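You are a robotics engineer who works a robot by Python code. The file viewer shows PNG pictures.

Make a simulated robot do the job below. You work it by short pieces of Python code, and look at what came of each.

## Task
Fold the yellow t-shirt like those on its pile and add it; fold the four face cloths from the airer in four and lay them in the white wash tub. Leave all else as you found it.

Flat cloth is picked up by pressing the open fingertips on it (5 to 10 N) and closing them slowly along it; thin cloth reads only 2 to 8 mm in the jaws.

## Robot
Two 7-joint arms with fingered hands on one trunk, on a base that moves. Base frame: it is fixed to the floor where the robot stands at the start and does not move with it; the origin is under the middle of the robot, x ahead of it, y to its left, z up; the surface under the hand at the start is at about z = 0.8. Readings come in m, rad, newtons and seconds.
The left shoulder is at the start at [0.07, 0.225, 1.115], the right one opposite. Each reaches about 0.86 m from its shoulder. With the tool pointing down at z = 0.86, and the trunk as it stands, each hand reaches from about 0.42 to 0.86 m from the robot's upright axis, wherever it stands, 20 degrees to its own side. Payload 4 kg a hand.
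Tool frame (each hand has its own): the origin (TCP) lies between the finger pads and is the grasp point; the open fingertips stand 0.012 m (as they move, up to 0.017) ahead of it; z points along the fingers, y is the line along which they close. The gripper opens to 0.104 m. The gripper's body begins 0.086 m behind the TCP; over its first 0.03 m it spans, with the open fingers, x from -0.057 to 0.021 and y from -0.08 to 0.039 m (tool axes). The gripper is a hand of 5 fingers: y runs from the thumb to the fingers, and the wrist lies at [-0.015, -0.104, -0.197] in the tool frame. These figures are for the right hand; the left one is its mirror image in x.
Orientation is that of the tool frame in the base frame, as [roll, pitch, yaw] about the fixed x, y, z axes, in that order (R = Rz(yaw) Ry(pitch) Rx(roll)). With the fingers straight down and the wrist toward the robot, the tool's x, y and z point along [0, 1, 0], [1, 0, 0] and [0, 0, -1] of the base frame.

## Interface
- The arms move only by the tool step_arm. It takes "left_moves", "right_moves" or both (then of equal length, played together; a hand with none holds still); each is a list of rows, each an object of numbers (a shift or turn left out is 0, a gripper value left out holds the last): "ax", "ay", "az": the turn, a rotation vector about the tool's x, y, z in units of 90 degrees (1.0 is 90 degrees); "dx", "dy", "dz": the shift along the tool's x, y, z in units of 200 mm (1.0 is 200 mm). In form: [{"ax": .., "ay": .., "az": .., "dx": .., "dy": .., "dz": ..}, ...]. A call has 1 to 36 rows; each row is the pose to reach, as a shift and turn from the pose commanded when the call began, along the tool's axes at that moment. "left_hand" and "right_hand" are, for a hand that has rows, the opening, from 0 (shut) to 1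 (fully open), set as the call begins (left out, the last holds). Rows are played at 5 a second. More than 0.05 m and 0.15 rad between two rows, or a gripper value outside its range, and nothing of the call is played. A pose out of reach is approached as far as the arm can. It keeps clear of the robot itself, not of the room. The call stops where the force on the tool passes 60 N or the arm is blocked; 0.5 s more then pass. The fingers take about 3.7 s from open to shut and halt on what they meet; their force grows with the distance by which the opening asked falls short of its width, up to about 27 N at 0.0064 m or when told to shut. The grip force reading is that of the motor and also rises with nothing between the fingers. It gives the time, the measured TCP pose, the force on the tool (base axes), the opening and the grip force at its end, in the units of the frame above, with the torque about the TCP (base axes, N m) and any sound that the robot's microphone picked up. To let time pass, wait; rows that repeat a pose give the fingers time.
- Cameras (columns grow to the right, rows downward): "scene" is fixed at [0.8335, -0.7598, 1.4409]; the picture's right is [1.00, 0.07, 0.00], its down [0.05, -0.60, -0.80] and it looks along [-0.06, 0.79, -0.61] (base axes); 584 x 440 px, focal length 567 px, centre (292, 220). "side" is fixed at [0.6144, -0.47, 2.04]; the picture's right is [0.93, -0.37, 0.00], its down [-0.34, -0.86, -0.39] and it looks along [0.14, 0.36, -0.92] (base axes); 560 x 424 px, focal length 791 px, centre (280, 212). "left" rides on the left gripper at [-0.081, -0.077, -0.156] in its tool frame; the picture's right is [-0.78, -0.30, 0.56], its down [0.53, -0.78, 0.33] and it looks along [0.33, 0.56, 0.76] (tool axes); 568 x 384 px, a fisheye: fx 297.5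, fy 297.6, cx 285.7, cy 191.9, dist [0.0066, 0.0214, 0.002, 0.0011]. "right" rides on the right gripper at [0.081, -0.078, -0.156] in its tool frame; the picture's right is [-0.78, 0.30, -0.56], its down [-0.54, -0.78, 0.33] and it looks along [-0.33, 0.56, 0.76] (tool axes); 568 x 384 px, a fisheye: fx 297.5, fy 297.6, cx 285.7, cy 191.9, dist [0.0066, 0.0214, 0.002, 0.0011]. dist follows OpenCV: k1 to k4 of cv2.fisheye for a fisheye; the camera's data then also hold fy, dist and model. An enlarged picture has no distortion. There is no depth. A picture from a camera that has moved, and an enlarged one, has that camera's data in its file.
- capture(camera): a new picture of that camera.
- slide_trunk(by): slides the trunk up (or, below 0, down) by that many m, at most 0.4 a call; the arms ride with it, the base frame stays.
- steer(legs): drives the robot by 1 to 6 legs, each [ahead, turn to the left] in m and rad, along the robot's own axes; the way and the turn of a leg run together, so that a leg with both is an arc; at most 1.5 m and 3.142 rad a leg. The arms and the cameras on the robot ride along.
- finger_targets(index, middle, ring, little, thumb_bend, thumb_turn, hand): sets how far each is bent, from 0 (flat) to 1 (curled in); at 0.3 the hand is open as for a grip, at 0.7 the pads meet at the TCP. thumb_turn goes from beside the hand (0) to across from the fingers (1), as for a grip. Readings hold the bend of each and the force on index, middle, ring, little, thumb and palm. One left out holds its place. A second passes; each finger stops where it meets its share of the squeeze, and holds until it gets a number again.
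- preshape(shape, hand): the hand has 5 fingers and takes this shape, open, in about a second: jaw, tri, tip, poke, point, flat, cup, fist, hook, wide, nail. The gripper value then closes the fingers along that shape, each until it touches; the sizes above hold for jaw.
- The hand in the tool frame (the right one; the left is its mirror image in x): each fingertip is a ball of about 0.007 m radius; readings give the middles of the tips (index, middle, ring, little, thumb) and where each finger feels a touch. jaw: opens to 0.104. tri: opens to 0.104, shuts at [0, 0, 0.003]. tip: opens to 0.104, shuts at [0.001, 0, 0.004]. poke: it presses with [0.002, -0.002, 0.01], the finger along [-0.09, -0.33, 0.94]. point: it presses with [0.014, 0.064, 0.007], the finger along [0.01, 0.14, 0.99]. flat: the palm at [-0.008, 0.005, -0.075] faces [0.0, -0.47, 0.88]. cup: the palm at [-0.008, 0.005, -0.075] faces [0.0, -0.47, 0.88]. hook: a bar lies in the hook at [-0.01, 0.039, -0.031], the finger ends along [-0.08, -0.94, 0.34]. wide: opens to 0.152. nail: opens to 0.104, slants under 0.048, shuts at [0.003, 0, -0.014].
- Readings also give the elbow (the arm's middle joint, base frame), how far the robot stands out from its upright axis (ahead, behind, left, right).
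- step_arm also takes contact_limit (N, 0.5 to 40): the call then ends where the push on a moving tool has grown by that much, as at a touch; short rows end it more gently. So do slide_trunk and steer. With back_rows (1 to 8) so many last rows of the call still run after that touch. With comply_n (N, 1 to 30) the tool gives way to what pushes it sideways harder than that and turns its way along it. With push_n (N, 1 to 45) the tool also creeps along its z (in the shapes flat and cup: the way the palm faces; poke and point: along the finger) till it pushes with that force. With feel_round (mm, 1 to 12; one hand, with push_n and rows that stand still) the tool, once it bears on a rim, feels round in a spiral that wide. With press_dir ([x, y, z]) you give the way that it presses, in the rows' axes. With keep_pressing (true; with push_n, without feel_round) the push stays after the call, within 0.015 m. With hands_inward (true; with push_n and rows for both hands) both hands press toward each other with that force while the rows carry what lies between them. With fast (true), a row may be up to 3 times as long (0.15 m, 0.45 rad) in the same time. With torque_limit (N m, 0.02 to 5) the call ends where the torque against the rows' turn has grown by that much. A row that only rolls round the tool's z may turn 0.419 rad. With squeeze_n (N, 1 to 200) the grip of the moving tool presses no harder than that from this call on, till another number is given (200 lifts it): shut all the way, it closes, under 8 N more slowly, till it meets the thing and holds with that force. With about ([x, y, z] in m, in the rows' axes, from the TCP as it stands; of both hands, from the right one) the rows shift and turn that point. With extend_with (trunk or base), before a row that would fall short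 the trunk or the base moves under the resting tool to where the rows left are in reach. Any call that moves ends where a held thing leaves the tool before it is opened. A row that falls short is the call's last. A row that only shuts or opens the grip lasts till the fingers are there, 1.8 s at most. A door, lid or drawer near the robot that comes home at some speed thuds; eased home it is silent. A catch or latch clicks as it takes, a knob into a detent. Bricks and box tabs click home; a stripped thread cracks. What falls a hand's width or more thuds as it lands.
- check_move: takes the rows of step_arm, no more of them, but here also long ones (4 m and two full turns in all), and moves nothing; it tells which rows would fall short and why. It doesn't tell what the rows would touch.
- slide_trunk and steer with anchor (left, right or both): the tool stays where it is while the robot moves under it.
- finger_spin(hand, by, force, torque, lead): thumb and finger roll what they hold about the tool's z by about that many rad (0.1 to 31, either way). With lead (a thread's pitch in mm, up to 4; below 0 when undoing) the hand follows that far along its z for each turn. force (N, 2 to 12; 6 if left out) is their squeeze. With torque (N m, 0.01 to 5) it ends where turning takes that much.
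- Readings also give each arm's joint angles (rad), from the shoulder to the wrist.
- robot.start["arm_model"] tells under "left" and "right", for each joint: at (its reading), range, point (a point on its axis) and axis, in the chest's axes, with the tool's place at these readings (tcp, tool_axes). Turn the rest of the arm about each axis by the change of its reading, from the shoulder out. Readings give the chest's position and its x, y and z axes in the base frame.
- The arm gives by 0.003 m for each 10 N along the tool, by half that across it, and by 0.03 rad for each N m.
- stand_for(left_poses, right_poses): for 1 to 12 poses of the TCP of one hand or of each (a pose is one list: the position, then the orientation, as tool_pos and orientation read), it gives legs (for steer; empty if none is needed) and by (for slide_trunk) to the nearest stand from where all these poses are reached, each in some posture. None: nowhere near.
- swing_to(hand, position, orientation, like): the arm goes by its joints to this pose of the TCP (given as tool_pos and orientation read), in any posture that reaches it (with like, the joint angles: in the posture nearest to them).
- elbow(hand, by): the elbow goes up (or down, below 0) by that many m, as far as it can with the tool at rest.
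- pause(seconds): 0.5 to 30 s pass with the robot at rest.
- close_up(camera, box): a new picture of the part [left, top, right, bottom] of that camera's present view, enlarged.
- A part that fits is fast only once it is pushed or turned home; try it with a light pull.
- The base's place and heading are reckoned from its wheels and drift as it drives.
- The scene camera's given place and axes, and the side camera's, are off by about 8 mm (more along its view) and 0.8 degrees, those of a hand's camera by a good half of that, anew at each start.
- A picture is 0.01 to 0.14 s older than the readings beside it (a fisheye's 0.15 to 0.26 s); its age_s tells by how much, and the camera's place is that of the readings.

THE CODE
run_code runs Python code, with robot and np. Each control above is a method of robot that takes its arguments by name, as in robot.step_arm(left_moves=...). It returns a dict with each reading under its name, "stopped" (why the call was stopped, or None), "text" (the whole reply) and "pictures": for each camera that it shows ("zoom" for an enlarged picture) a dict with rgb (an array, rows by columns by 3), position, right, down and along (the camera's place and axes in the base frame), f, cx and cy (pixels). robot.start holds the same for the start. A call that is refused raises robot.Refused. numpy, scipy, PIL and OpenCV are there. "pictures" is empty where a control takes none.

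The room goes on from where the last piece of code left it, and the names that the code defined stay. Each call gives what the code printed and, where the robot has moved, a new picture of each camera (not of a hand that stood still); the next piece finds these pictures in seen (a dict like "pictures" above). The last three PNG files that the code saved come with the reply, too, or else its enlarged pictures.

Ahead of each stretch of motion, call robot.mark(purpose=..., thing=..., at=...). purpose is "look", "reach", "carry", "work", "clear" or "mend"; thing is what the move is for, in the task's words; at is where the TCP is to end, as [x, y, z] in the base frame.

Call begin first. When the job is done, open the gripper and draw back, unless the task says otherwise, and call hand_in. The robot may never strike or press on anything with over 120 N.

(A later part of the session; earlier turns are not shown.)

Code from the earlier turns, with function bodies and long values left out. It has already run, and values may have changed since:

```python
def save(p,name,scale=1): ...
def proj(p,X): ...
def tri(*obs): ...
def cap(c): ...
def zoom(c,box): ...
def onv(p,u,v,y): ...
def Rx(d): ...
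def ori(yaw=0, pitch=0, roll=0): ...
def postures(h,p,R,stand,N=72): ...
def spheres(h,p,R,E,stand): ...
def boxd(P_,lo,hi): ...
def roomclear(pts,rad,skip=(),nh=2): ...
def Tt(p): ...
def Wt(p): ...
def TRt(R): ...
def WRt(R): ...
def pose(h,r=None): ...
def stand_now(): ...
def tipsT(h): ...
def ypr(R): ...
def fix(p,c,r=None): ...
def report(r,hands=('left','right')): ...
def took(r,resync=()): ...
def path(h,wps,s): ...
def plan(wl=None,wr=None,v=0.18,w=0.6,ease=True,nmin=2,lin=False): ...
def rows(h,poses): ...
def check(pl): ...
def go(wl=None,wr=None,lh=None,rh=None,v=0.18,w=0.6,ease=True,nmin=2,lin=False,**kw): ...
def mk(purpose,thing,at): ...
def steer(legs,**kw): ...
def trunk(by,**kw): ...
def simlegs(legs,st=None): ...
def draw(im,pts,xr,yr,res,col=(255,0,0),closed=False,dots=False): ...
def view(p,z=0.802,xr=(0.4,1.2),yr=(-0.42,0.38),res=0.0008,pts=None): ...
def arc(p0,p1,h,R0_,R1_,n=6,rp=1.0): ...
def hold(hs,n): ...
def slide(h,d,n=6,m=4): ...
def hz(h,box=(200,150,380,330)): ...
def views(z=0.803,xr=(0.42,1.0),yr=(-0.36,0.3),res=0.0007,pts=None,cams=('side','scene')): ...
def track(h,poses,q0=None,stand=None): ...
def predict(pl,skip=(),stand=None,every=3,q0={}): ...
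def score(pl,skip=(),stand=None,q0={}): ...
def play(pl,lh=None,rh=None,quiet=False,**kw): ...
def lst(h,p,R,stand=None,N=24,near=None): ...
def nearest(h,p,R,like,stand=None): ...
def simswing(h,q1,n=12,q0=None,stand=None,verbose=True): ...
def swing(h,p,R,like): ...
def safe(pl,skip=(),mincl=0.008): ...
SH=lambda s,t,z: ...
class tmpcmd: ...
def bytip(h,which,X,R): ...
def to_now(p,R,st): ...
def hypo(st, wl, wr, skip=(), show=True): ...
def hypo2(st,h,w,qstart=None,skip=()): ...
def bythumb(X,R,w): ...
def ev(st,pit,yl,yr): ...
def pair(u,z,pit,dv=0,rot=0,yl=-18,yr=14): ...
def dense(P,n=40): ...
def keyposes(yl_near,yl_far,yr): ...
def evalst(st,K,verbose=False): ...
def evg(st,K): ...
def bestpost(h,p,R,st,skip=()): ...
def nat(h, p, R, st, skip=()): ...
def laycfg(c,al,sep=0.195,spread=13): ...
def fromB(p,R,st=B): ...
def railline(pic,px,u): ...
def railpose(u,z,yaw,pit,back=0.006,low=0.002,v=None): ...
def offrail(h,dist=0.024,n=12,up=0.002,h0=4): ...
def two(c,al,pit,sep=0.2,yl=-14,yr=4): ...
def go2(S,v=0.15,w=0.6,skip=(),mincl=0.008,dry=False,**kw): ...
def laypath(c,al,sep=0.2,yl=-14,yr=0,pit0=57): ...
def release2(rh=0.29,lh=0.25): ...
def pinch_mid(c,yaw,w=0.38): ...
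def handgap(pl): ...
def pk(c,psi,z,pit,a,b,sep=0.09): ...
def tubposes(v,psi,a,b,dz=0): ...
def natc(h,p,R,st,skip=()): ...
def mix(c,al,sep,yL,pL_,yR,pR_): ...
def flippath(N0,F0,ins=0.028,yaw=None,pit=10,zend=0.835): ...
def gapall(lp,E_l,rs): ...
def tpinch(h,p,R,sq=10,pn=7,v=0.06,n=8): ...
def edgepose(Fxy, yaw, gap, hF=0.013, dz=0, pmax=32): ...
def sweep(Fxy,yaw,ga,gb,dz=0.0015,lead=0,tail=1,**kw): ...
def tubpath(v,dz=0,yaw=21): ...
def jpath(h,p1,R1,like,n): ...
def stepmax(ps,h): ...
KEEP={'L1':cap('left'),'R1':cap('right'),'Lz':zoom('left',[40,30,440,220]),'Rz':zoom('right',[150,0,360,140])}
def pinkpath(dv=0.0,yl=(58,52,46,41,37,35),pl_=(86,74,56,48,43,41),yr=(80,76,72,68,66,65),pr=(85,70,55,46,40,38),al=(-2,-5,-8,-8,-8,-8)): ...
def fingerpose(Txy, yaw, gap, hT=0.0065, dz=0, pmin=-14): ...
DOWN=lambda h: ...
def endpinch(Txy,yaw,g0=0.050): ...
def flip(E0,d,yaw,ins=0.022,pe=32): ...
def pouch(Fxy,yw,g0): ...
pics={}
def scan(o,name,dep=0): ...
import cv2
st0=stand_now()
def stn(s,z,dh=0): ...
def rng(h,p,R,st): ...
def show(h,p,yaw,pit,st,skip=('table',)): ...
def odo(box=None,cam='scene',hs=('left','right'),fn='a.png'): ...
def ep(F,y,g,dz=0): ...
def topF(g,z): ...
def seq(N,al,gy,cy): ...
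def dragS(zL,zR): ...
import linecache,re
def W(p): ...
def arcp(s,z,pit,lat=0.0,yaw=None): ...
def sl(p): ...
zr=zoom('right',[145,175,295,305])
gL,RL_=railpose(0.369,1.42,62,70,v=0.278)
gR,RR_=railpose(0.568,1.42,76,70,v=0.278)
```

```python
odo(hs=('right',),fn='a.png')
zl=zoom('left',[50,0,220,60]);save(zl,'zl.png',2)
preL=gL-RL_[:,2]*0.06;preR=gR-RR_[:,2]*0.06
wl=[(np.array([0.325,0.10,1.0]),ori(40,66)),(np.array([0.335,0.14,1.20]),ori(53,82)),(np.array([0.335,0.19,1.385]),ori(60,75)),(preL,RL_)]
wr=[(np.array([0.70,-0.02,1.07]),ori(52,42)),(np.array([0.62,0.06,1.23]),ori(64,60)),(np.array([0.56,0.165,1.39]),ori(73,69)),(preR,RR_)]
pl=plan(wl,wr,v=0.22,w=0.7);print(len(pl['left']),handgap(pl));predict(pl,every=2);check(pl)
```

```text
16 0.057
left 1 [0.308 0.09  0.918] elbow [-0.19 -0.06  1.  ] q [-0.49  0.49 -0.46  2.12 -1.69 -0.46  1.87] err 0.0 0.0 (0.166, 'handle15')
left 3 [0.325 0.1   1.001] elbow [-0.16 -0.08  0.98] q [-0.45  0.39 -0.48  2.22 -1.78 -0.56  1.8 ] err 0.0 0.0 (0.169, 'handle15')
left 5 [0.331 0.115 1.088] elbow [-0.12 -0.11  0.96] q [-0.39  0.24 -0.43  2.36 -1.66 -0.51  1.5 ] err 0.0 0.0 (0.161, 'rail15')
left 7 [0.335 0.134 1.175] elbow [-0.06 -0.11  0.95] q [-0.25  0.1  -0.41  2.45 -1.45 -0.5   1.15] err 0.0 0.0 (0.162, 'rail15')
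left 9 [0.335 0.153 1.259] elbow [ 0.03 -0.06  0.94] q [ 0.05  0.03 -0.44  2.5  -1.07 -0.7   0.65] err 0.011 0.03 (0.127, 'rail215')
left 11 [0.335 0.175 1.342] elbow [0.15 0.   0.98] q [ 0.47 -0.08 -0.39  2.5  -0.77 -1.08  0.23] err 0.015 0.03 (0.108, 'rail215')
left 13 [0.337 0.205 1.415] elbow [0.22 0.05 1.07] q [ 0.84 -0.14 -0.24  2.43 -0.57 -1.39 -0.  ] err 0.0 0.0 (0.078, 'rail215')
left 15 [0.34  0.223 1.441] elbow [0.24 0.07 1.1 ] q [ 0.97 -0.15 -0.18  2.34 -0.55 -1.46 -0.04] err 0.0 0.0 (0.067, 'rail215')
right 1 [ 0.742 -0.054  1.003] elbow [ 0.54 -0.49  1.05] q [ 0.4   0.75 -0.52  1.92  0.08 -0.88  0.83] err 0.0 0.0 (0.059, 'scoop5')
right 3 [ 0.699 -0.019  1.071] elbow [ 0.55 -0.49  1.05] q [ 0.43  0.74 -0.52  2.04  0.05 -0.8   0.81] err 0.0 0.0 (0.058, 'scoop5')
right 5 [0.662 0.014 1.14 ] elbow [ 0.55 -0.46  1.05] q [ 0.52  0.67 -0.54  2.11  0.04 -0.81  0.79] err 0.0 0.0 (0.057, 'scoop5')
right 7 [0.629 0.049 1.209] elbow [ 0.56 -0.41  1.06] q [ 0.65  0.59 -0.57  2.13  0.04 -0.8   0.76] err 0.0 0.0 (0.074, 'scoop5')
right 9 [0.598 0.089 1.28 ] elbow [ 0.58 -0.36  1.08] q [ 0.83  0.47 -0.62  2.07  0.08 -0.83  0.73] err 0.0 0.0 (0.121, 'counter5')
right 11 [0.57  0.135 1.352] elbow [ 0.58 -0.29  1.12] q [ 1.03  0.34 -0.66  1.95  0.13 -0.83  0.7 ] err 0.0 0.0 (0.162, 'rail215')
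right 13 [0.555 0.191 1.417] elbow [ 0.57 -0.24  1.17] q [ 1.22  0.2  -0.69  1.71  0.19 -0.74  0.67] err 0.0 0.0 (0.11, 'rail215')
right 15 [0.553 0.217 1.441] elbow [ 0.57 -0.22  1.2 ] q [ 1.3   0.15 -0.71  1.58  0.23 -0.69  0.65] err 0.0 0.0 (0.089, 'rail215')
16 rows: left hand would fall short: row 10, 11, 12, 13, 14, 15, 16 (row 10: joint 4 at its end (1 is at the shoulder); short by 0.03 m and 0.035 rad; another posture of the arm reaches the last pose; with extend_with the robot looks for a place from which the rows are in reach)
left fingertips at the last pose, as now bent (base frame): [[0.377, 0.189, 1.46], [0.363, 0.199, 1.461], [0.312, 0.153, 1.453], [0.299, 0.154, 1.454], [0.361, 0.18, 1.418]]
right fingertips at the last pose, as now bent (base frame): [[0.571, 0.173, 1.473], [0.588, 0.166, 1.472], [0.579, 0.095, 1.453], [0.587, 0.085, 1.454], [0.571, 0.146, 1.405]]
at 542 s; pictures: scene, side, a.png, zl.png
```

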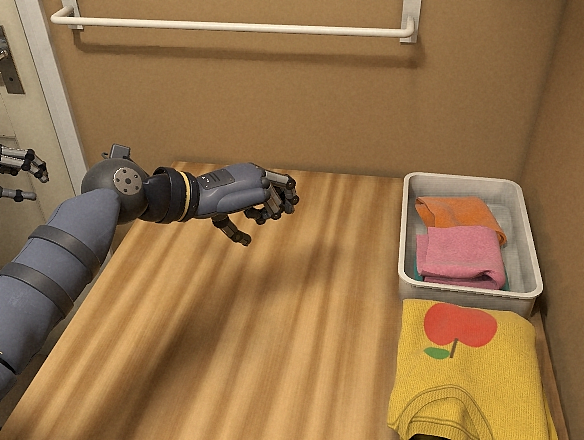

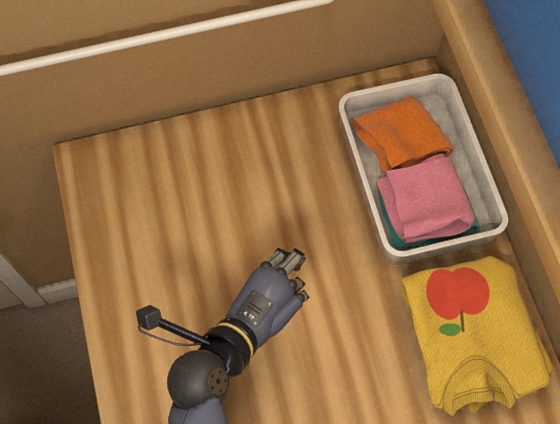

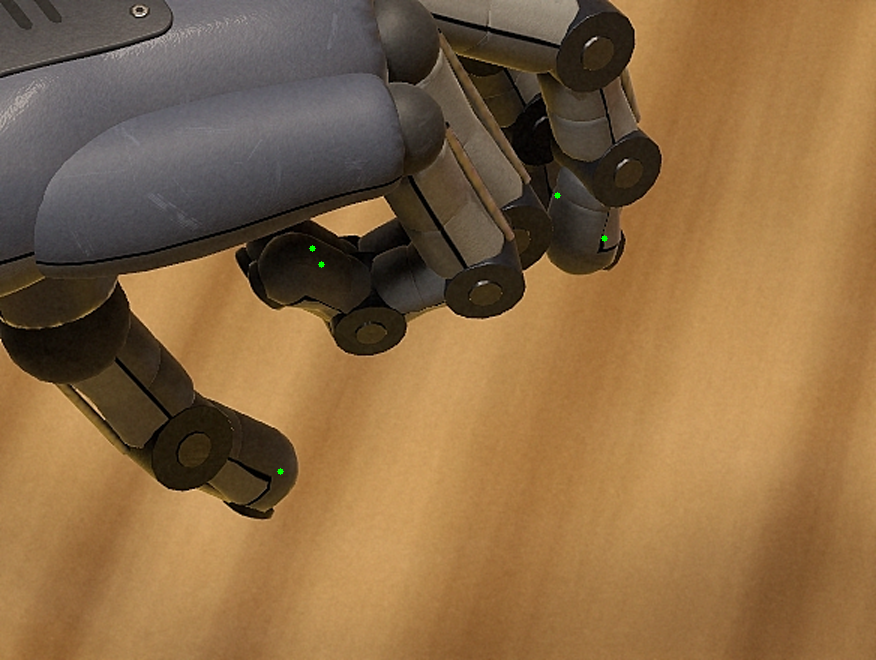

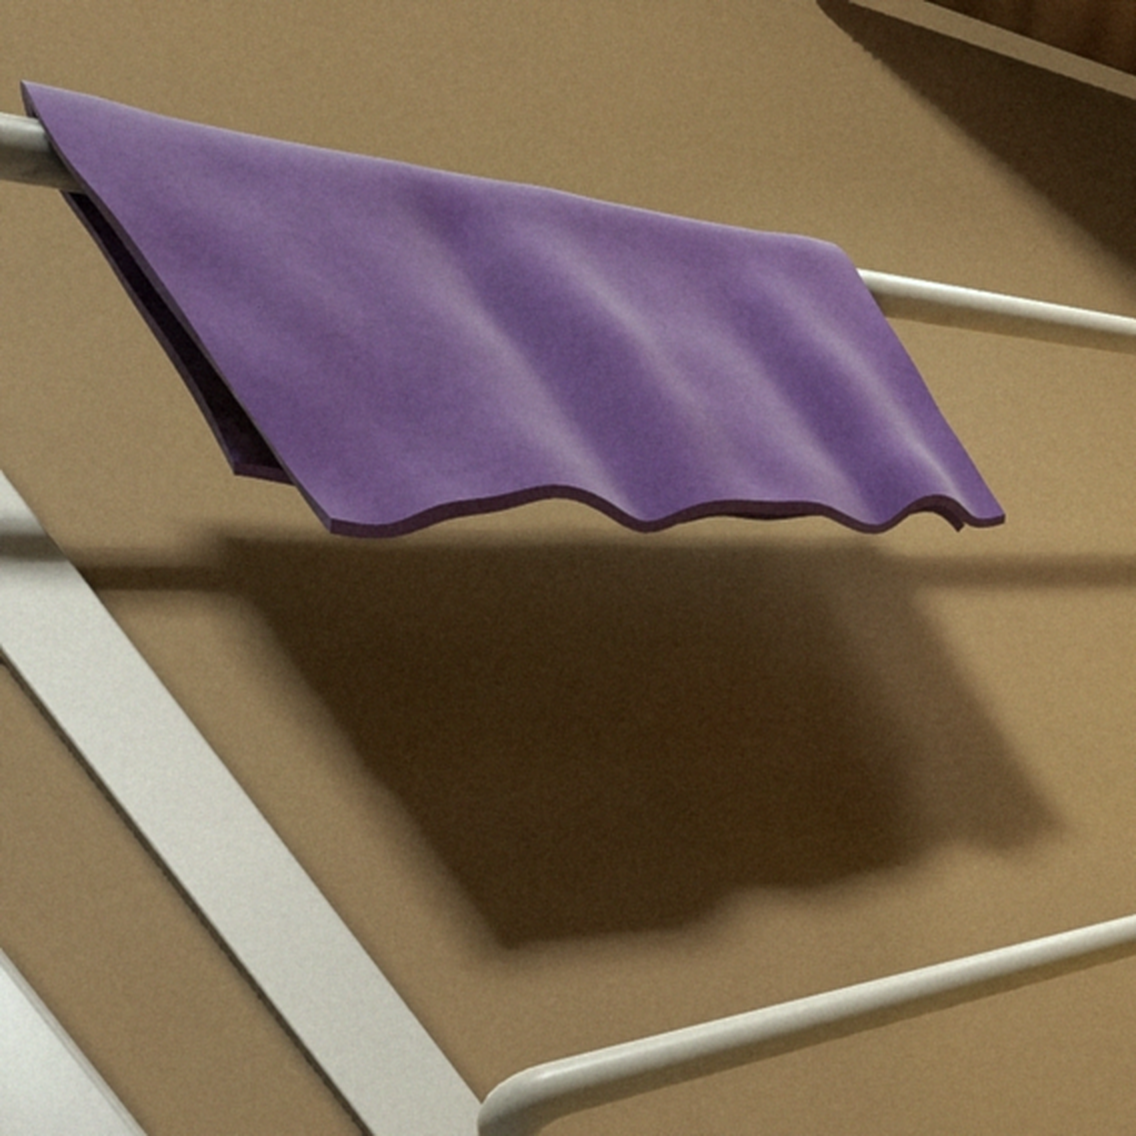

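```python
for v_ in (0.265,0.27):
    print('front L',onv(zl,331/2,530/2,v_).round(4),'front R',onv(zl,1003/2,520/2,v_).round(4))
for v_ in (0.285,0.29): print('back L',onv(zl,234/2,472/2,v_).round(4),'back R',onv(zl,960/2,530/2,v_).round(4))
print('top L',onv(zl,25/2,85/2,0.275).round(4),'rail L',onv(zl,20/2,148/2,0.278).round(4),'rail R',onv(zl,880/2,293/2,0.278).round(4),'edge R',onv(zl,870/2,290/2,0.268).round(4))
wl=[(np.array([0.355,0.11,1.0]),ori(40,64)),(np.array([0.395,0.175,1.20]),ori(52,76)),(np.array([0.372,0.205,1.385]),ori(59,72)),(preL,RL_)]
wr=[(np.array([0.72,-0.02,1.07]),ori(52,42)),(np.array([0.66,0.07,1.23]),ori(64,60)),(np.array([0.59,0.17,1.39]),ori(73,69)),(preR,RR_)]
pl=plan(wl,wr,v=0.2,w=0.7);print(len(pl['left']),handgap(pl));predict({'left':pl['left']},every=2);print(score(pl));check(pl)
```

```text
front L [0.3442 0.265  1.2869] front R [0.5769 0.265  1.2947]
front L [0.3465 0.27   1.2922] front R [0.5827 0.27   1.3001]
back L [0.3404 0.285  1.3272] back R [0.5745 0.285  1.3112]
back L [0.3425 0.29   1.3328] back R [0.5799 0.29   1.3165]
top L [0.3549 0.275  1.4429] rail L [0.3439 0.278  1.424 ] rail R [0.6108 0.278  1.4206] edge R [0.5947 0.268  1.4072]
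18 0.055
left 1 [0.314 0.091 0.913] elbow [-0.18 -0.06  1.  ] q [-0.48  0.47 -0.45  2.11 -1.64 -0.43  1.82] err 0.0 0.0 (0.166, 'handle15')
left 3 [0.349 0.106 0.983] elbow [-0.14 -0.09  0.97] q [-0.39  0.32 -0.46  2.17 -1.61 -0.47  1.64] err 0.0 0.0 (0.169, 'handle15')
left 5 [0.371 0.127 1.057] elbow [-0.09 -0.09  0.95] q [-0.28  0.2  -0.43  2.25 -1.41 -0.48  1.31] err 0.0 0.0 (0.144, 'rail15')
left 7 [0.389 0.155 1.132] elbow [-0.03 -0.06  0.94] q [-0.09  0.15 -0.44  2.3  -1.17 -0.59  1.01] err 0.0 0.0 (0.127, 'rail15')
left 9 [0.395 0.176 1.207] elbow [ 0.02 -0.03  0.94] q [ 0.12  0.11 -0.45  2.33 -1.03 -0.73  0.79] err 0.0 0.0 (0.109, 'rail215')
left 11 [0.39  0.189 1.284] elbow [0.09 0.02 0.97] q [ 0.38  0.07 -0.44  2.39 -0.77 -1.    0.49] err 0.0 0.0 (0.09, 'rail215')
left 13 [0.378 0.199 1.357] elbow [0.16 0.06 1.02] q [ 0.66  0.01 -0.38  2.39 -0.63 -1.26  0.28] err 0.0 0.0 (0.081, 'rail215')
left 15 [0.355 0.215 1.419] elbow [0.21 0.09 1.08] q [ 0.91 -0.03 -0.29  2.35 -0.55 -1.45  0.13] err 0.0 0.0 (0.068, 'rail215')
left 17 [0.34  0.223 1.441] elbow [0.22 0.1  1.11] q [ 1.   -0.03 -0.24  2.34 -0.51 -1.52  0.07] err 0.0 0.0 (0.067, 'rail215')
{'left': ((0.067, 'rail215'), 'err 0.000', 'dq 0.20', 'lim 0.11', array([0.22, 0.1 , 1.11]), array([ 1.  , -0.03, -0.24,  2.34, -0.51, -1.52,  0.07])), 'right': ((0.059, 'scoop5'), 'err 0.000', 'dq 0.09', 'lim 0.50', array([ 0.57, -0.22,  1.2 ]), array([ 1.3 ,  0.15, -0.71,  1.58,  0.23, -0.69,  0.66]))}
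18 rows: every row is in reach
left fingertips at the last pose, as now bent (base frame): [[0.377, 0.189, 1.46], [0.363, 0.199, 1.461], [0.312, 0.153, 1.453], [0.299, 0.154, 1.454], [0.361, 0.18, 1.418]]
right fingertips at the last pose, as now bent (base frame): [[0.571, 0.173, 1.473], [0.588, 0.166, 1.472], [0.579, 0.095, 1.453], [0.587, 0.085, 1.454], [0.571, 0.146, 1.405]]
at 542 s; pictures: scene, side
```

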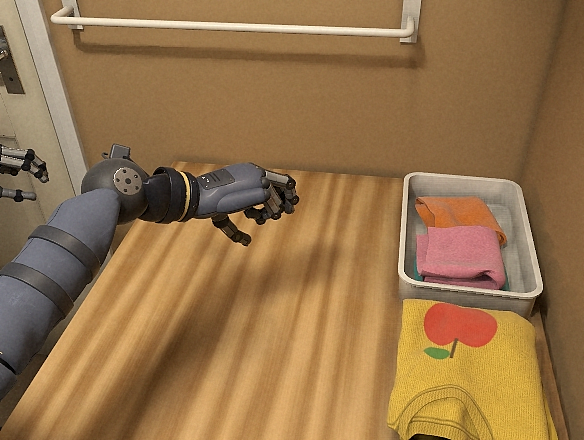

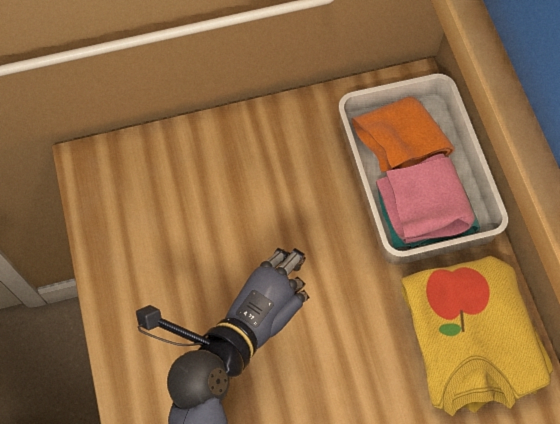

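```python
mk('reach','purple face cloth',gR)
r=play(safe(pl),lh=0.40,rh=0.40)
cl=cap('left');cr=cap('right')
for c,fn in((cl,'a.png'),(cr,'b.png')):
    im=cv2.resize(np.ascontiguousarray(c['rgb']),None,fx=2,fy=2,interpolation=cv2.INTER_CUBIC)
    for u in np.arange(0.3,0.761,0.02):
        x,y=proj(c,np.array([u,0.278,1.42]))*2;cv2.circle(im,(int(x),int(y)),2,(0,255,0),-1)
        if abs(u*10-round(u*10))<1e-6: cv2.putText(im,'%.1f'%u,(int(x),int(y)-6),0,0.4,(0,255,0),1)
    save(im,fn,1)
```

```text
{'left': ((0.067, 'rail215'), 'err 0.000', 'dq 0.20', 'lim 0.11', array([0.22, 0.1 , 1.11]), array([ 1.  , -0.03, -0.24,  2.34, -0.51, -1.52,  0.07])), 'right': ((0.059, 'scoop5'), 'err 0.000', 'dq 0.09', 'lim 0.50', array([ 0.57, -0.22,  1.2 ]), array([ 1.3 ,  0.15, -0.71,  1.58,  0.23, -0.69,  0.66]))}
t 545.8 stopped: None stand [ 0.107 -0.296 43.269  1.269]
  left [0.3414 0.2236 1.4404] ypr [62.  70.   0.2] F [1.1 2.2 3.1] w 0.0413 gf 0.1 ff [0.1, 0.1, 0.0, 0.0, 0.1, 0.0] elbow [0.176 0.16  1.129] q [ 1.07  0.2  -0.36  2.34 -0.41 -1.64  0.3 ]
  right [0.554  0.2181 1.4404] ypr [76.  69.8  0.1] F [-0.  -0.5 -1.3] w 0.042 gf 0.1 ff [0.0, 0.0, 0.1, 0.0, 0.1, 0.0] elbow [ 0.571 -0.219  1.197] q [ 1.3   0.15 -0.71  1.57  0.23 -0.69  0.66]
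  extra {"left joints allow a turn about the tool's z of": [4.712, -1.571], "right joints allow a turn about the tool's z of": [0.873, -0.524]}
at 546 s; pictures: scene, right, left, side, a.png, b.png
```

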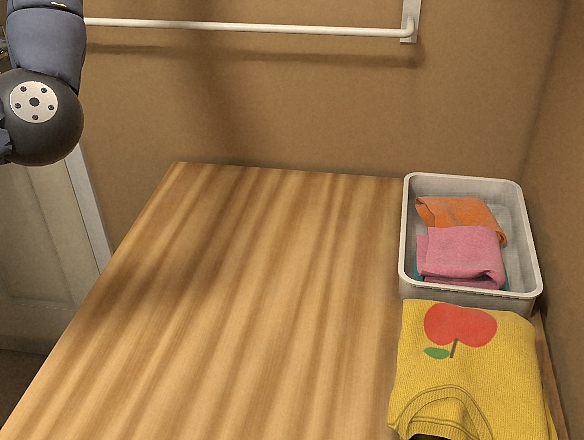

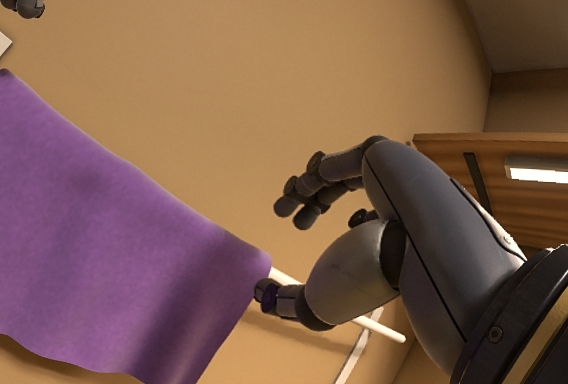

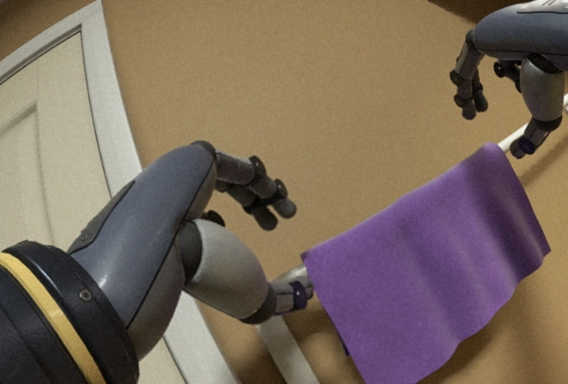

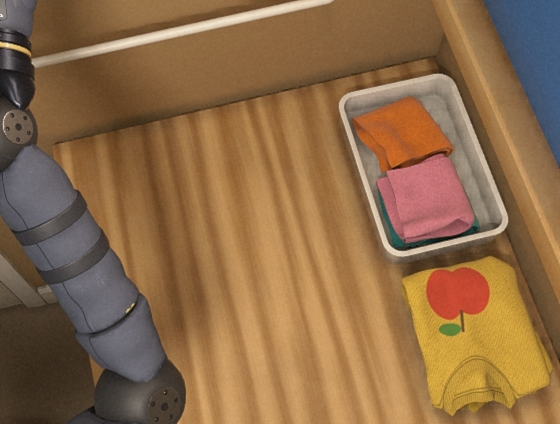

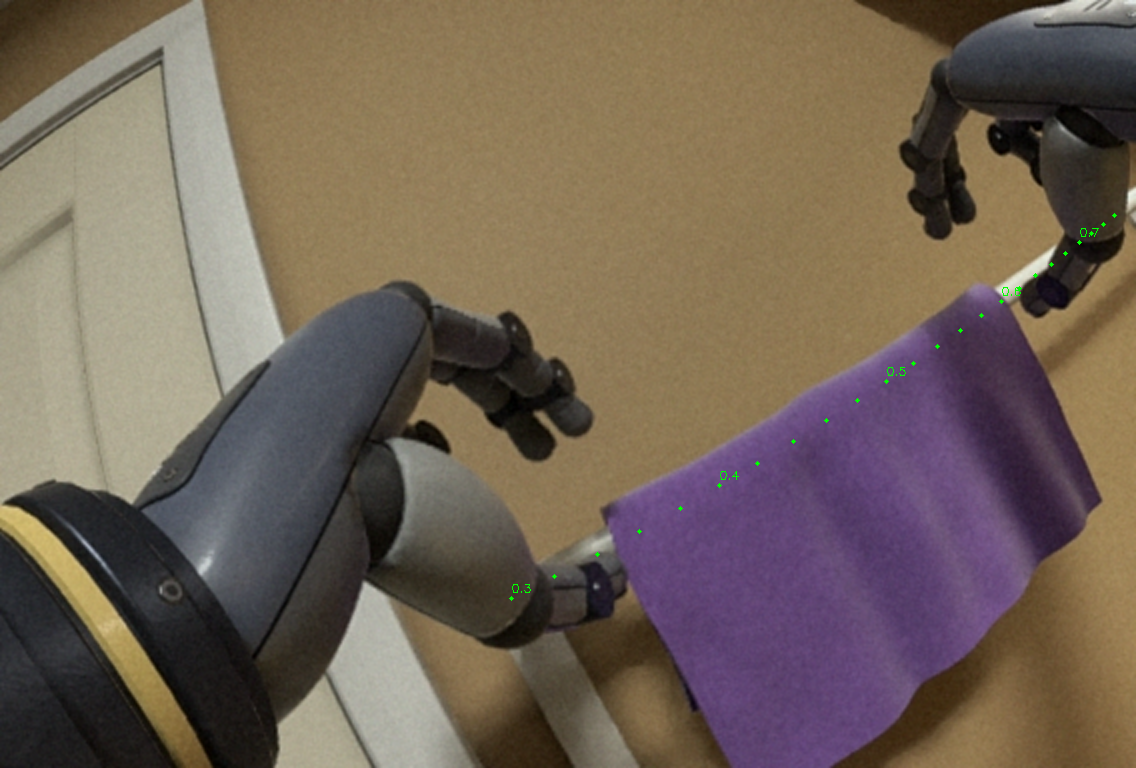

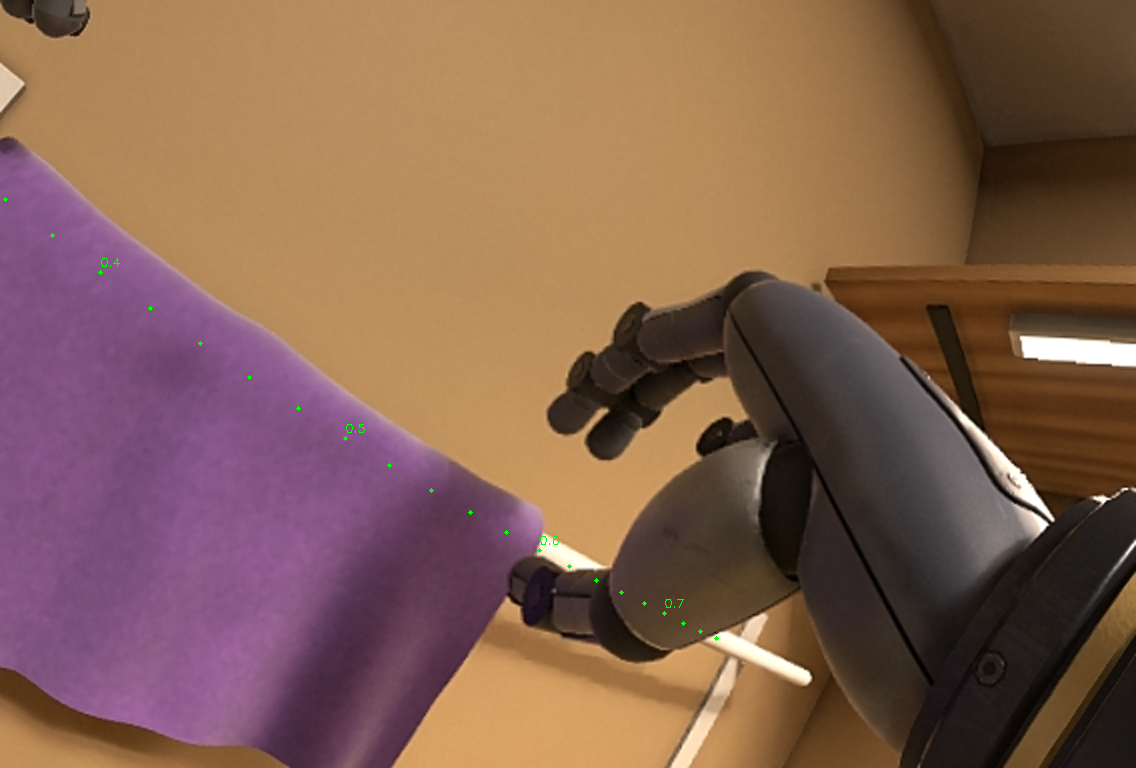

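```python
zl_old=zl
z1=zoom('left',[270,230,400,384]);save(z1,'z1.png',2)
z3=zoom('left',[460,120,568,280]);save(z3,'z3.png',2)
z4=zoom('right',[230,230,310,310]);save(z4,'z4.png',2)
print('top L',tri((cl,604/2,508/2),(cr,8/2,140/2)),tri((cl,604/2,508/2),(zl_old,25/2,83/2)))
print('front R',tri((cl,1102/2,500/2),(zl_old,1003/2,520/2)))
print('back L',tri((cl,695/2,712/2),(zl_old,234/2,472/2)))
print('top R',tri((cl,990/2,285/2),(cr,543/2,517/2)))
```

```text
top L (array([0.35116206, 0.27180176, 1.43487774]), [0.0006, 0.0006]) (array([0.35167944, 0.2692034 , 1.43514969]), [0.0008, 0.0008])
front R (array([0.58136147, 0.26841671, 1.2986786 ]), [0.0003, 0.0003])
back L (array([0.3440288 , 0.29256656, 1.33567454]), [0.0004, 0.0004])
top R (array([0.57443842, 0.25448109, 1.43118915]), [0.001, 0.001])
at 546 s; pictures: z1.png, z3.png, z4.png
```

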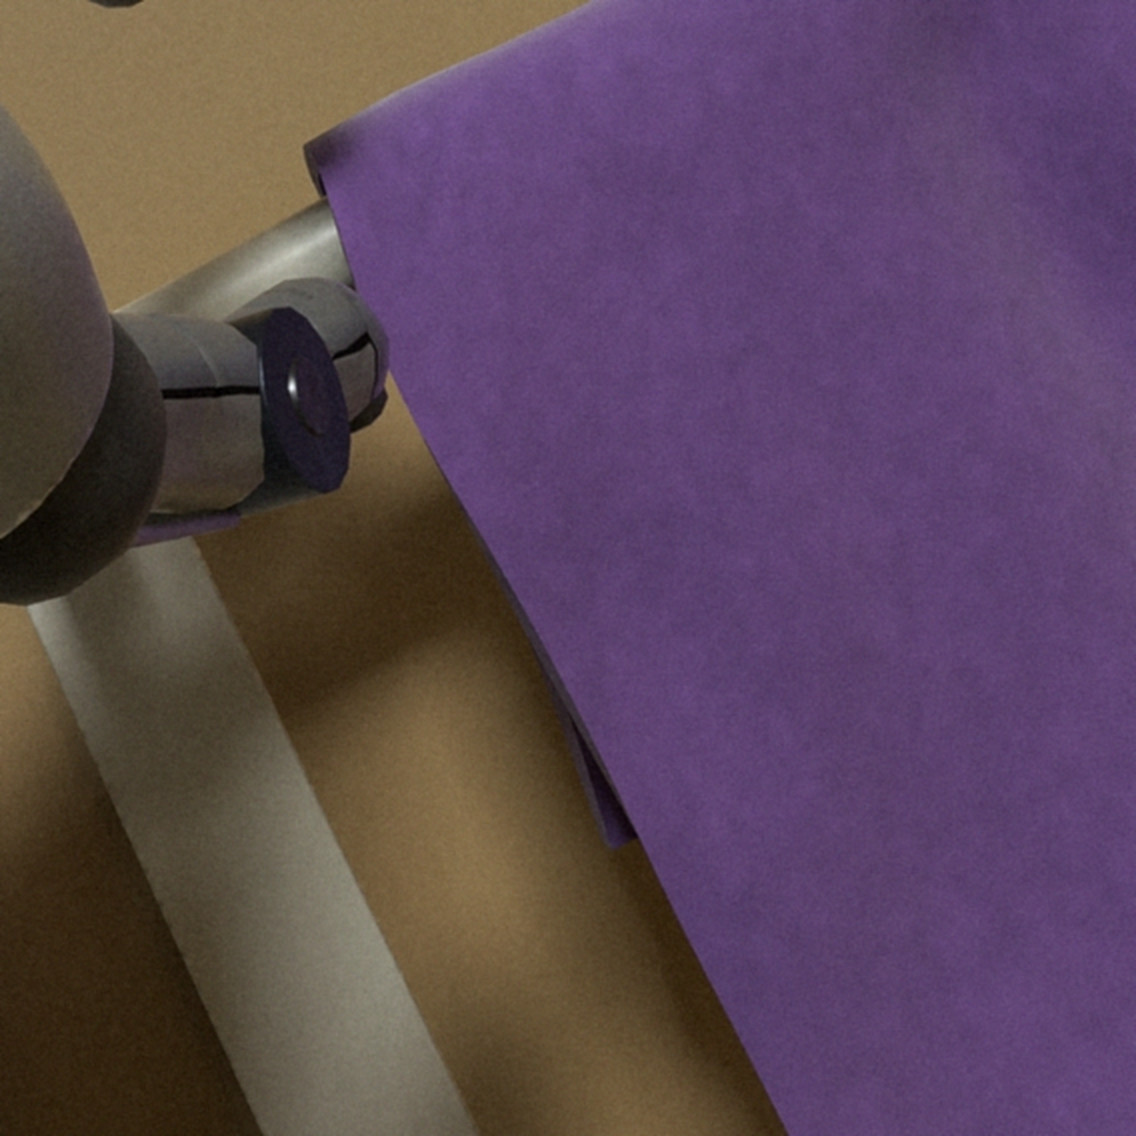

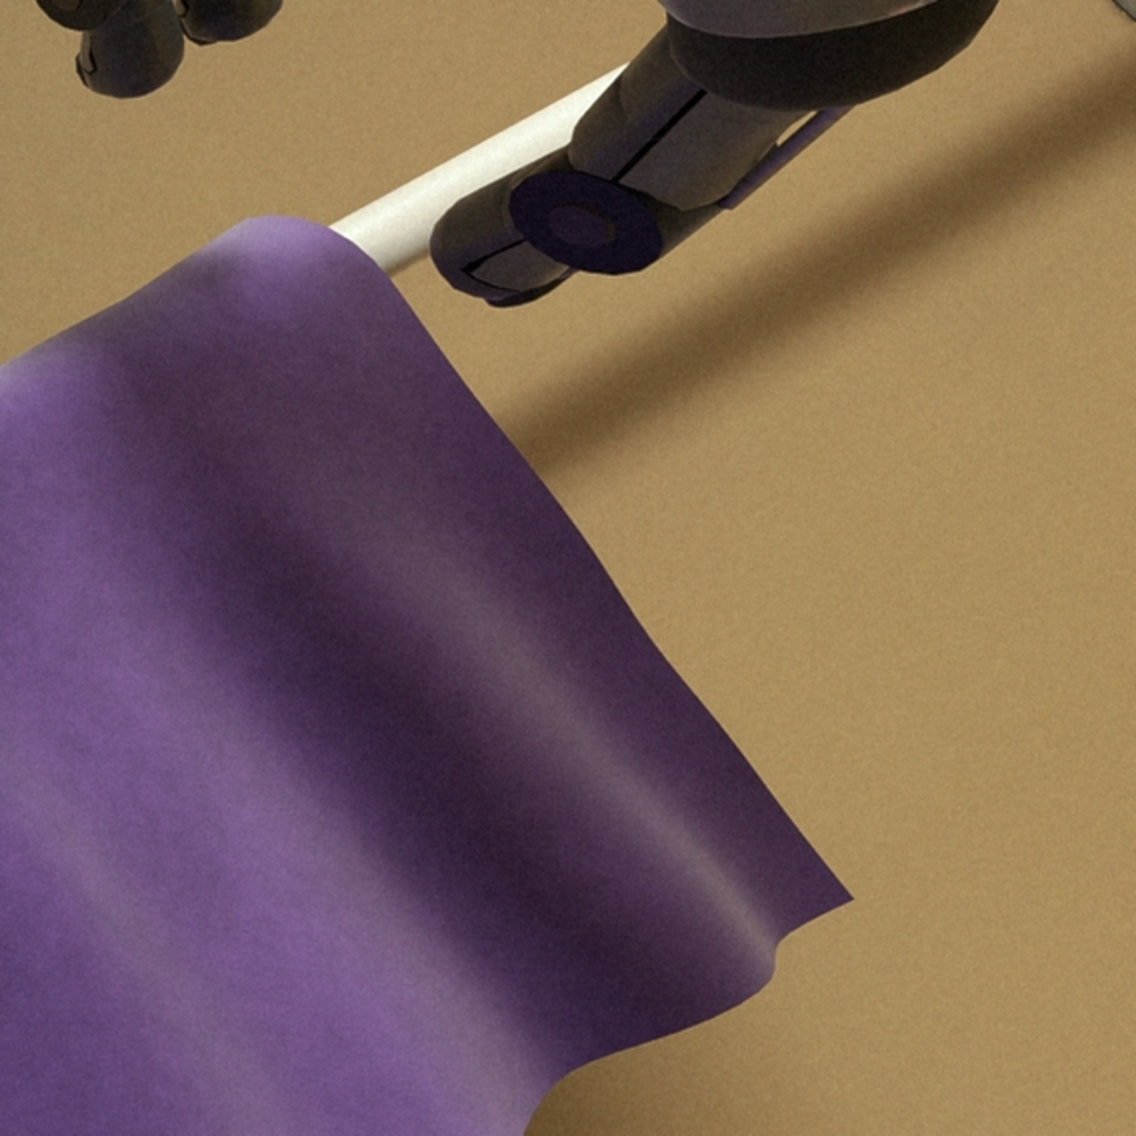

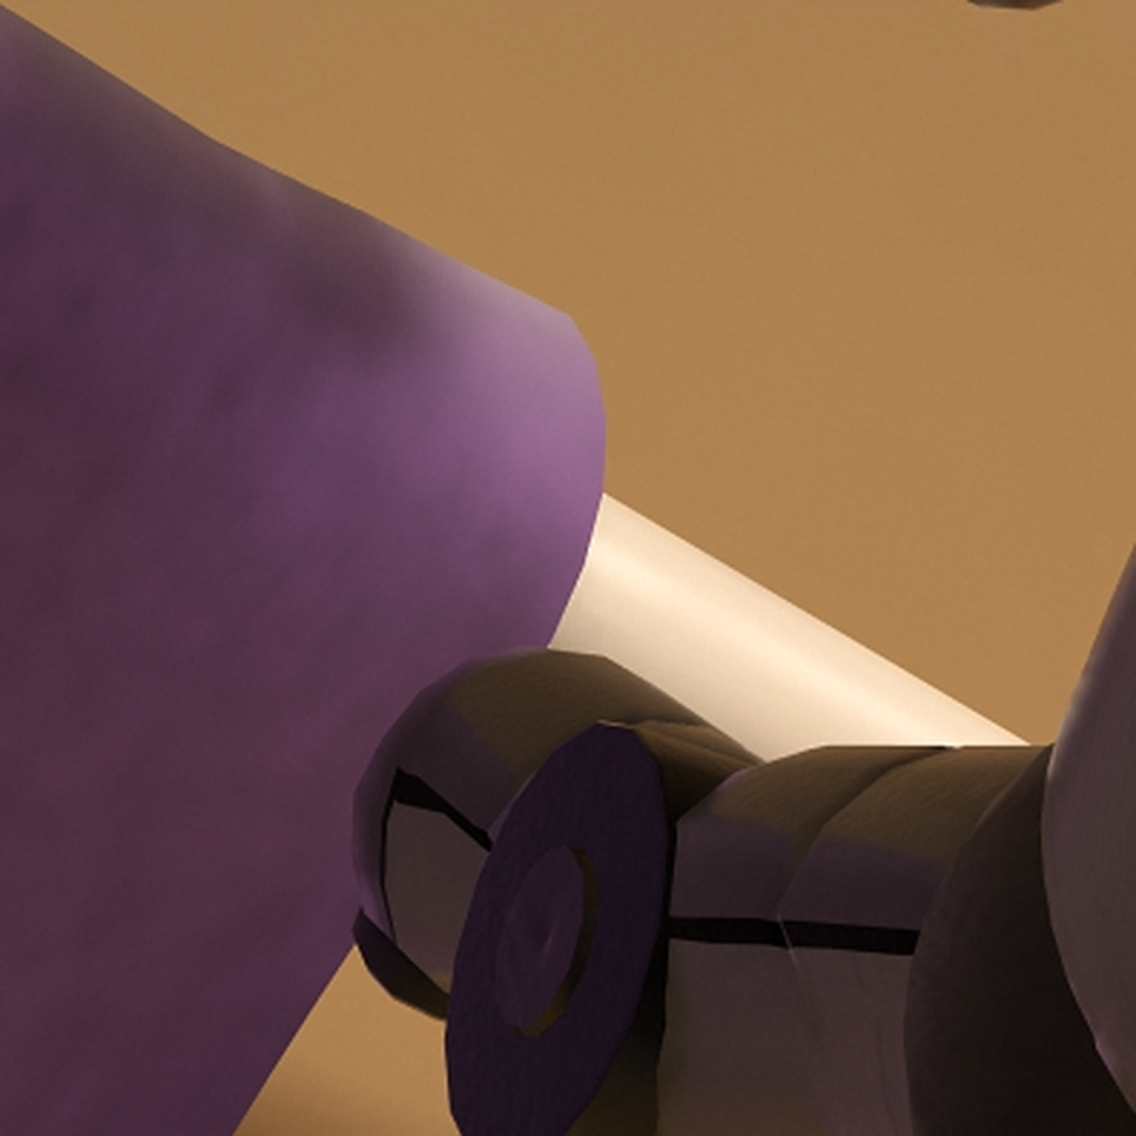

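```python
for v_ in (0.272,0.278): print(v_,'rail L',onv(z1,342/2,250/2,v_).round(4),'rail R',onv(z4,578/2,575/2,v_).round(4),'railR from left',onv(z3,358/2,250/2,v_).round(4),'old L',onv(zl_old,20/2,148/2,v_).round(4),'old R',onv(zl_old,880/2,293/2,v_).round(4))
print('edge R at rail',tri((z3,358/2,250/2),(z4,585/2,560/2)))
print('edge L',onv(z1,345/2,255/2,0.264).round(4),'edge R',onv(z4,585/2,560/2,0.264).round(4))
print('front L',onv(zl_old,331/2,530/2,0.266).round(4))
print('back L',tri((z1,612/2,850/2),(zl_old,234/2,472/2)))
cr2=zoom('right',[0,250,260,384]);save(cr2,'a.png',2)
```

```text
0.272 rail L [0.3478 0.272  1.4209] rail R [0.5942 0.272  1.4222] railR from left [0.5958 0.272  1.4214] old L [0.3412 0.272  1.4155] old R [0.6036 0.272  1.4121]
0.278 rail L [0.3483 0.278  1.4209] rail R [0.5991 0.278  1.4221] railR from left [0.6023 0.278  1.4214] old L [0.3439 0.278  1.424 ] old R [0.6108 0.278  1.4206]
edge R at rail (array([0.58904846, 0.26578943, 1.42227155]), [0.0009, 0.0009])
edge L [0.3473 0.264  1.4202] edge R [0.5876 0.264  1.4231]
front L [0.3447 0.266  1.2879]
back L (array([0.34349049, 0.29249113, 1.33563928]), [0.0001, 0.0001])
at 546 s; pictures: a.png
```

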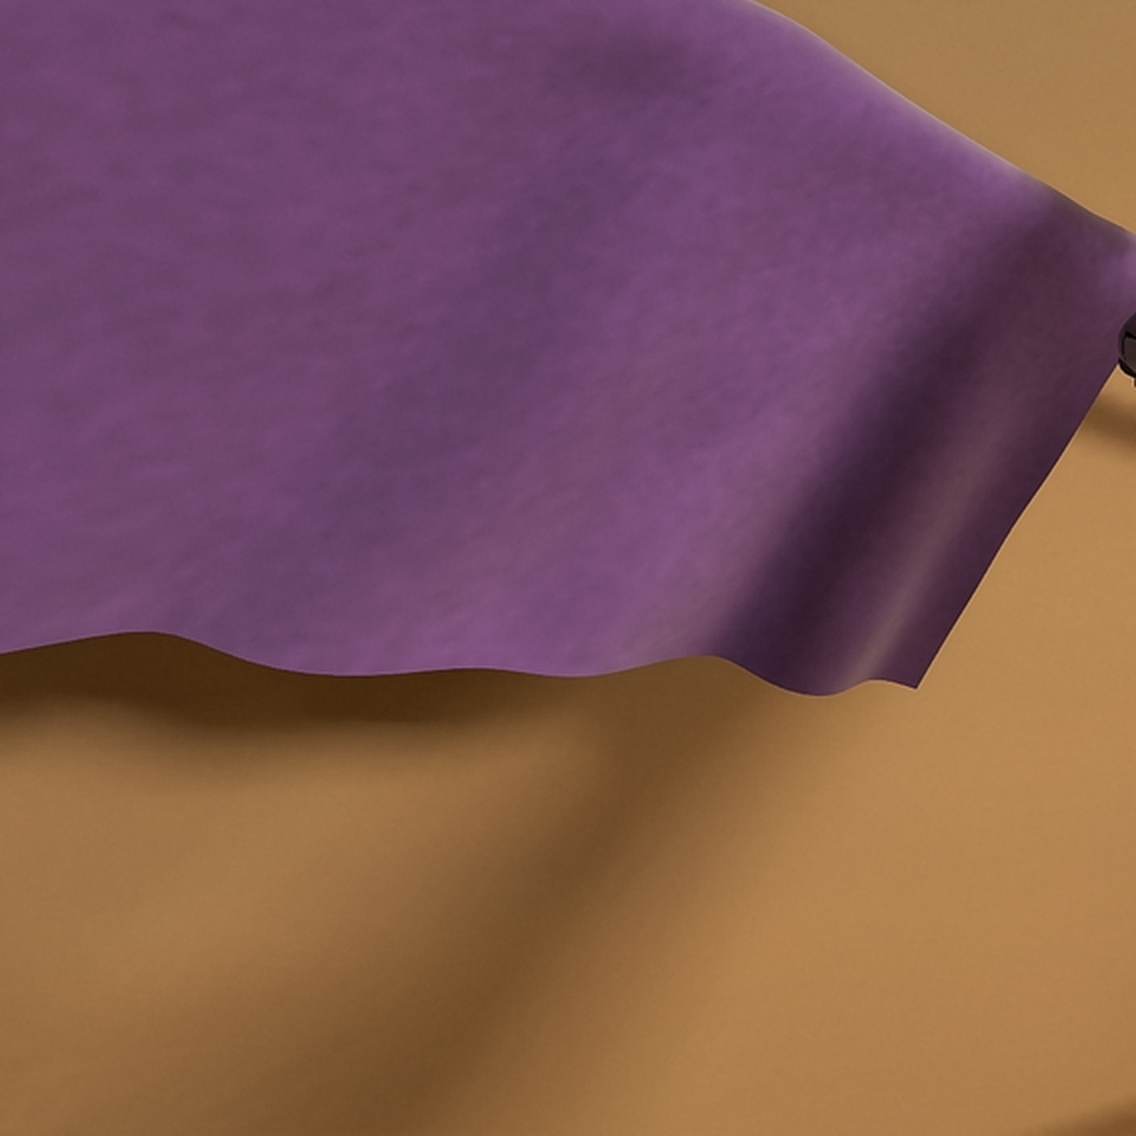

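```python
print(KEEP.keys())
save(KEEP['Lz'],'a.png',2)
print([k for k in pics.keys()][:60])
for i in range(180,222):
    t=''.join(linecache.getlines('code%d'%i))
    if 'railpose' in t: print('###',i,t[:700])
```

```text
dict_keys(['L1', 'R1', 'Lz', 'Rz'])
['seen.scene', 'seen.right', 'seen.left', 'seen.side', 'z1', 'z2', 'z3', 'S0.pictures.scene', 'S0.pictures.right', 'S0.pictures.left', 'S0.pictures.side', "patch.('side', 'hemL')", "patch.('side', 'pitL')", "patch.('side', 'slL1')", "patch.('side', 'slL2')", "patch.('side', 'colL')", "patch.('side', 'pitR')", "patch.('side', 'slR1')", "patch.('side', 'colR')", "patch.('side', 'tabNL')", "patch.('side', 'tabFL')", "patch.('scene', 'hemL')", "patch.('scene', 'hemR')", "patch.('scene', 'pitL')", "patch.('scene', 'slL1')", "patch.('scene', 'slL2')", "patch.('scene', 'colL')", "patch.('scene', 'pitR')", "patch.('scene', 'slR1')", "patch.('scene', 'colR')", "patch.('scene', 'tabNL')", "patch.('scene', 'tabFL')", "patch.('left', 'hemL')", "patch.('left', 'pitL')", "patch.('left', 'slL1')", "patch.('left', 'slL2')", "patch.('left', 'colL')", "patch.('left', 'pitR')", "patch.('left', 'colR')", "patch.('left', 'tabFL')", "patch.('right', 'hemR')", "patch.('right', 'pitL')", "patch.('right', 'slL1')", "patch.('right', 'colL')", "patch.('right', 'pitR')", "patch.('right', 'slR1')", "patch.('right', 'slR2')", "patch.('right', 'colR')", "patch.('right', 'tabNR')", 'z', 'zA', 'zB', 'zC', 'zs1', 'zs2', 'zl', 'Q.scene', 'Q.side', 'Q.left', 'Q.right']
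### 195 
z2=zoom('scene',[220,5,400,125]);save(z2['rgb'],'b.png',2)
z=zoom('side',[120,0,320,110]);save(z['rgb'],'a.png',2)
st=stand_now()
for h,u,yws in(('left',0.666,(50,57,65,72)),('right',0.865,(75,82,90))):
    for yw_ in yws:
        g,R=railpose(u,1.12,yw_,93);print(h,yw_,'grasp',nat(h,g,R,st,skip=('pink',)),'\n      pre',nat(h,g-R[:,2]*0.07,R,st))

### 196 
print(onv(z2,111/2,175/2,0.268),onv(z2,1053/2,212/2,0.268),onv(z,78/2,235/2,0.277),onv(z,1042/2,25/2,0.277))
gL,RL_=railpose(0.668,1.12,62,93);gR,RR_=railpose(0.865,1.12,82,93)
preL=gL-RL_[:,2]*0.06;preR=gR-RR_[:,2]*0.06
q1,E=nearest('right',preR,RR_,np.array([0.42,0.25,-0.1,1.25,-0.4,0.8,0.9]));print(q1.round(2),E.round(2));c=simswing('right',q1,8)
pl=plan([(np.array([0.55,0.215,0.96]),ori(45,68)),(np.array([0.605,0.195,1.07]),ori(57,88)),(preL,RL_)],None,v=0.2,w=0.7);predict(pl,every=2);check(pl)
at 546 s; pictures: a.png
```

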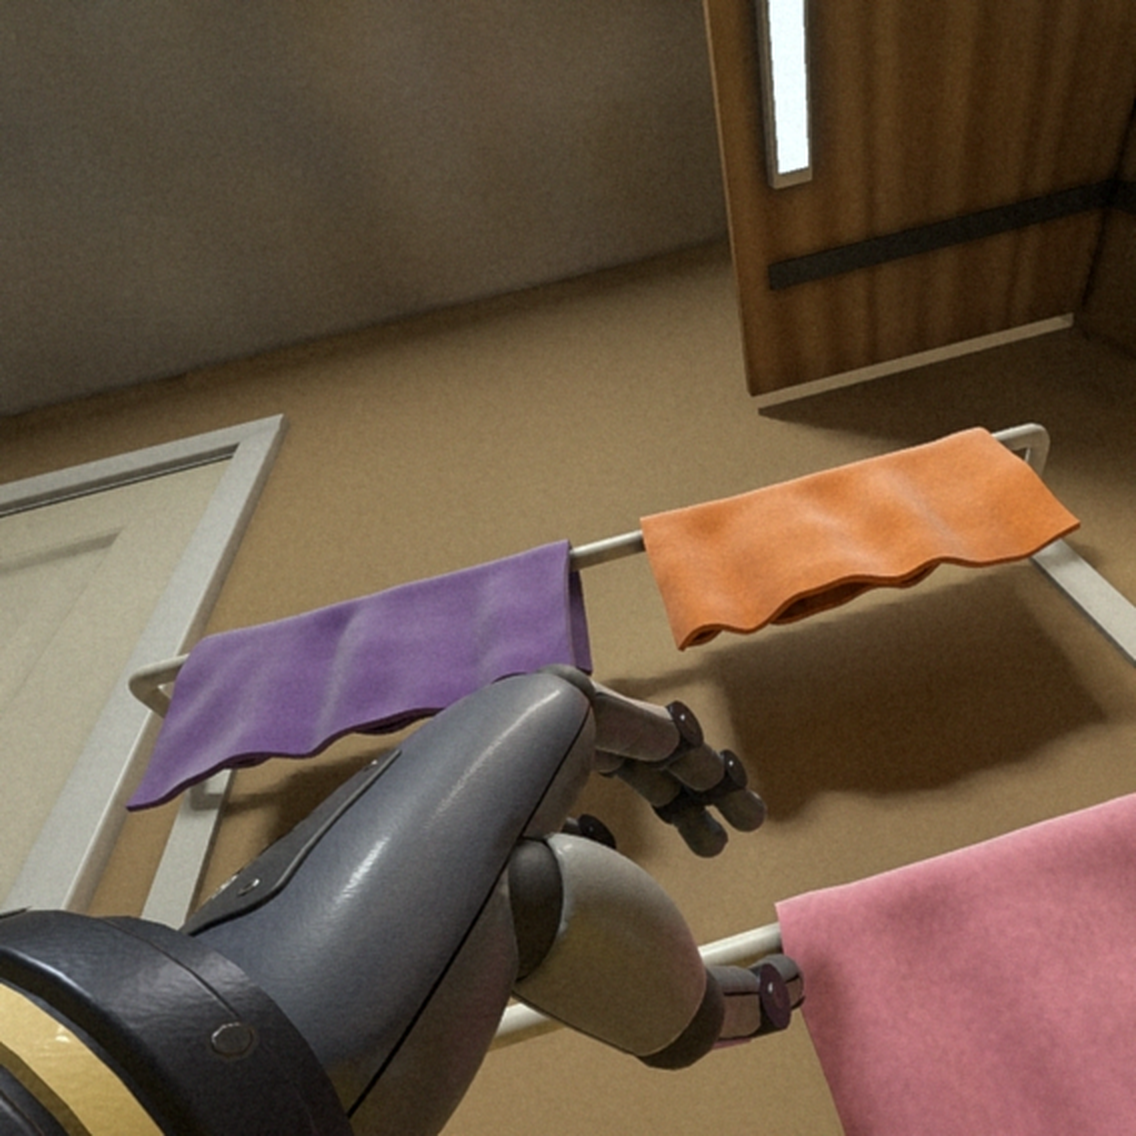

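```python
K=KEEP['Lz']
for nm,px in (('or FL',(680,650)),('or FR',(1080,526)),('or Fm',(770,622)),('or Fm2',(990,565)),('pu FL',(128,808))):
    print(nm,[onv(K,px[0]/2,px[1]/2,v_).round(4) for v_ in (0.262,0.268)])
print('pu FL tri',tri((K,128/2,808/2),(zl_old,331/2,530/2)))
print('pu BR tri',tri((K,592/2,672/2),(zl_old,960/2,530/2)))
print('or BL',onv(K,686/2,650/2,0.288).round(4))
```

```text
or FL [array([0.6409, 0.262 , 1.2819]), array([0.641 , 0.268 , 1.2889])]
or FR [array([0.8727, 0.262 , 1.2873]), array([0.8791, 0.268 , 1.2944])]
or Fm [array([0.6913, 0.262 , 1.2832]), array([0.6928, 0.268 , 1.2902])]
or Fm2 [array([0.814 , 0.262 , 1.2774]), array([0.8189, 0.268 , 1.2842])]
pu FL [array([0.3498, 0.262 , 1.2847]), array([0.342 , 0.268 , 1.2917])]
pu FL tri (array([0.34492262, 0.26610475, 1.28873742]), [0.0005, 0.0005])
pu BR tri (array([0.58656365, 0.29575714, 1.32348244]), [0.0005, 0.0005])
or BL [0.6448 0.288  1.3105]
at 546 s; pictures: none, as the robot has not moved
```

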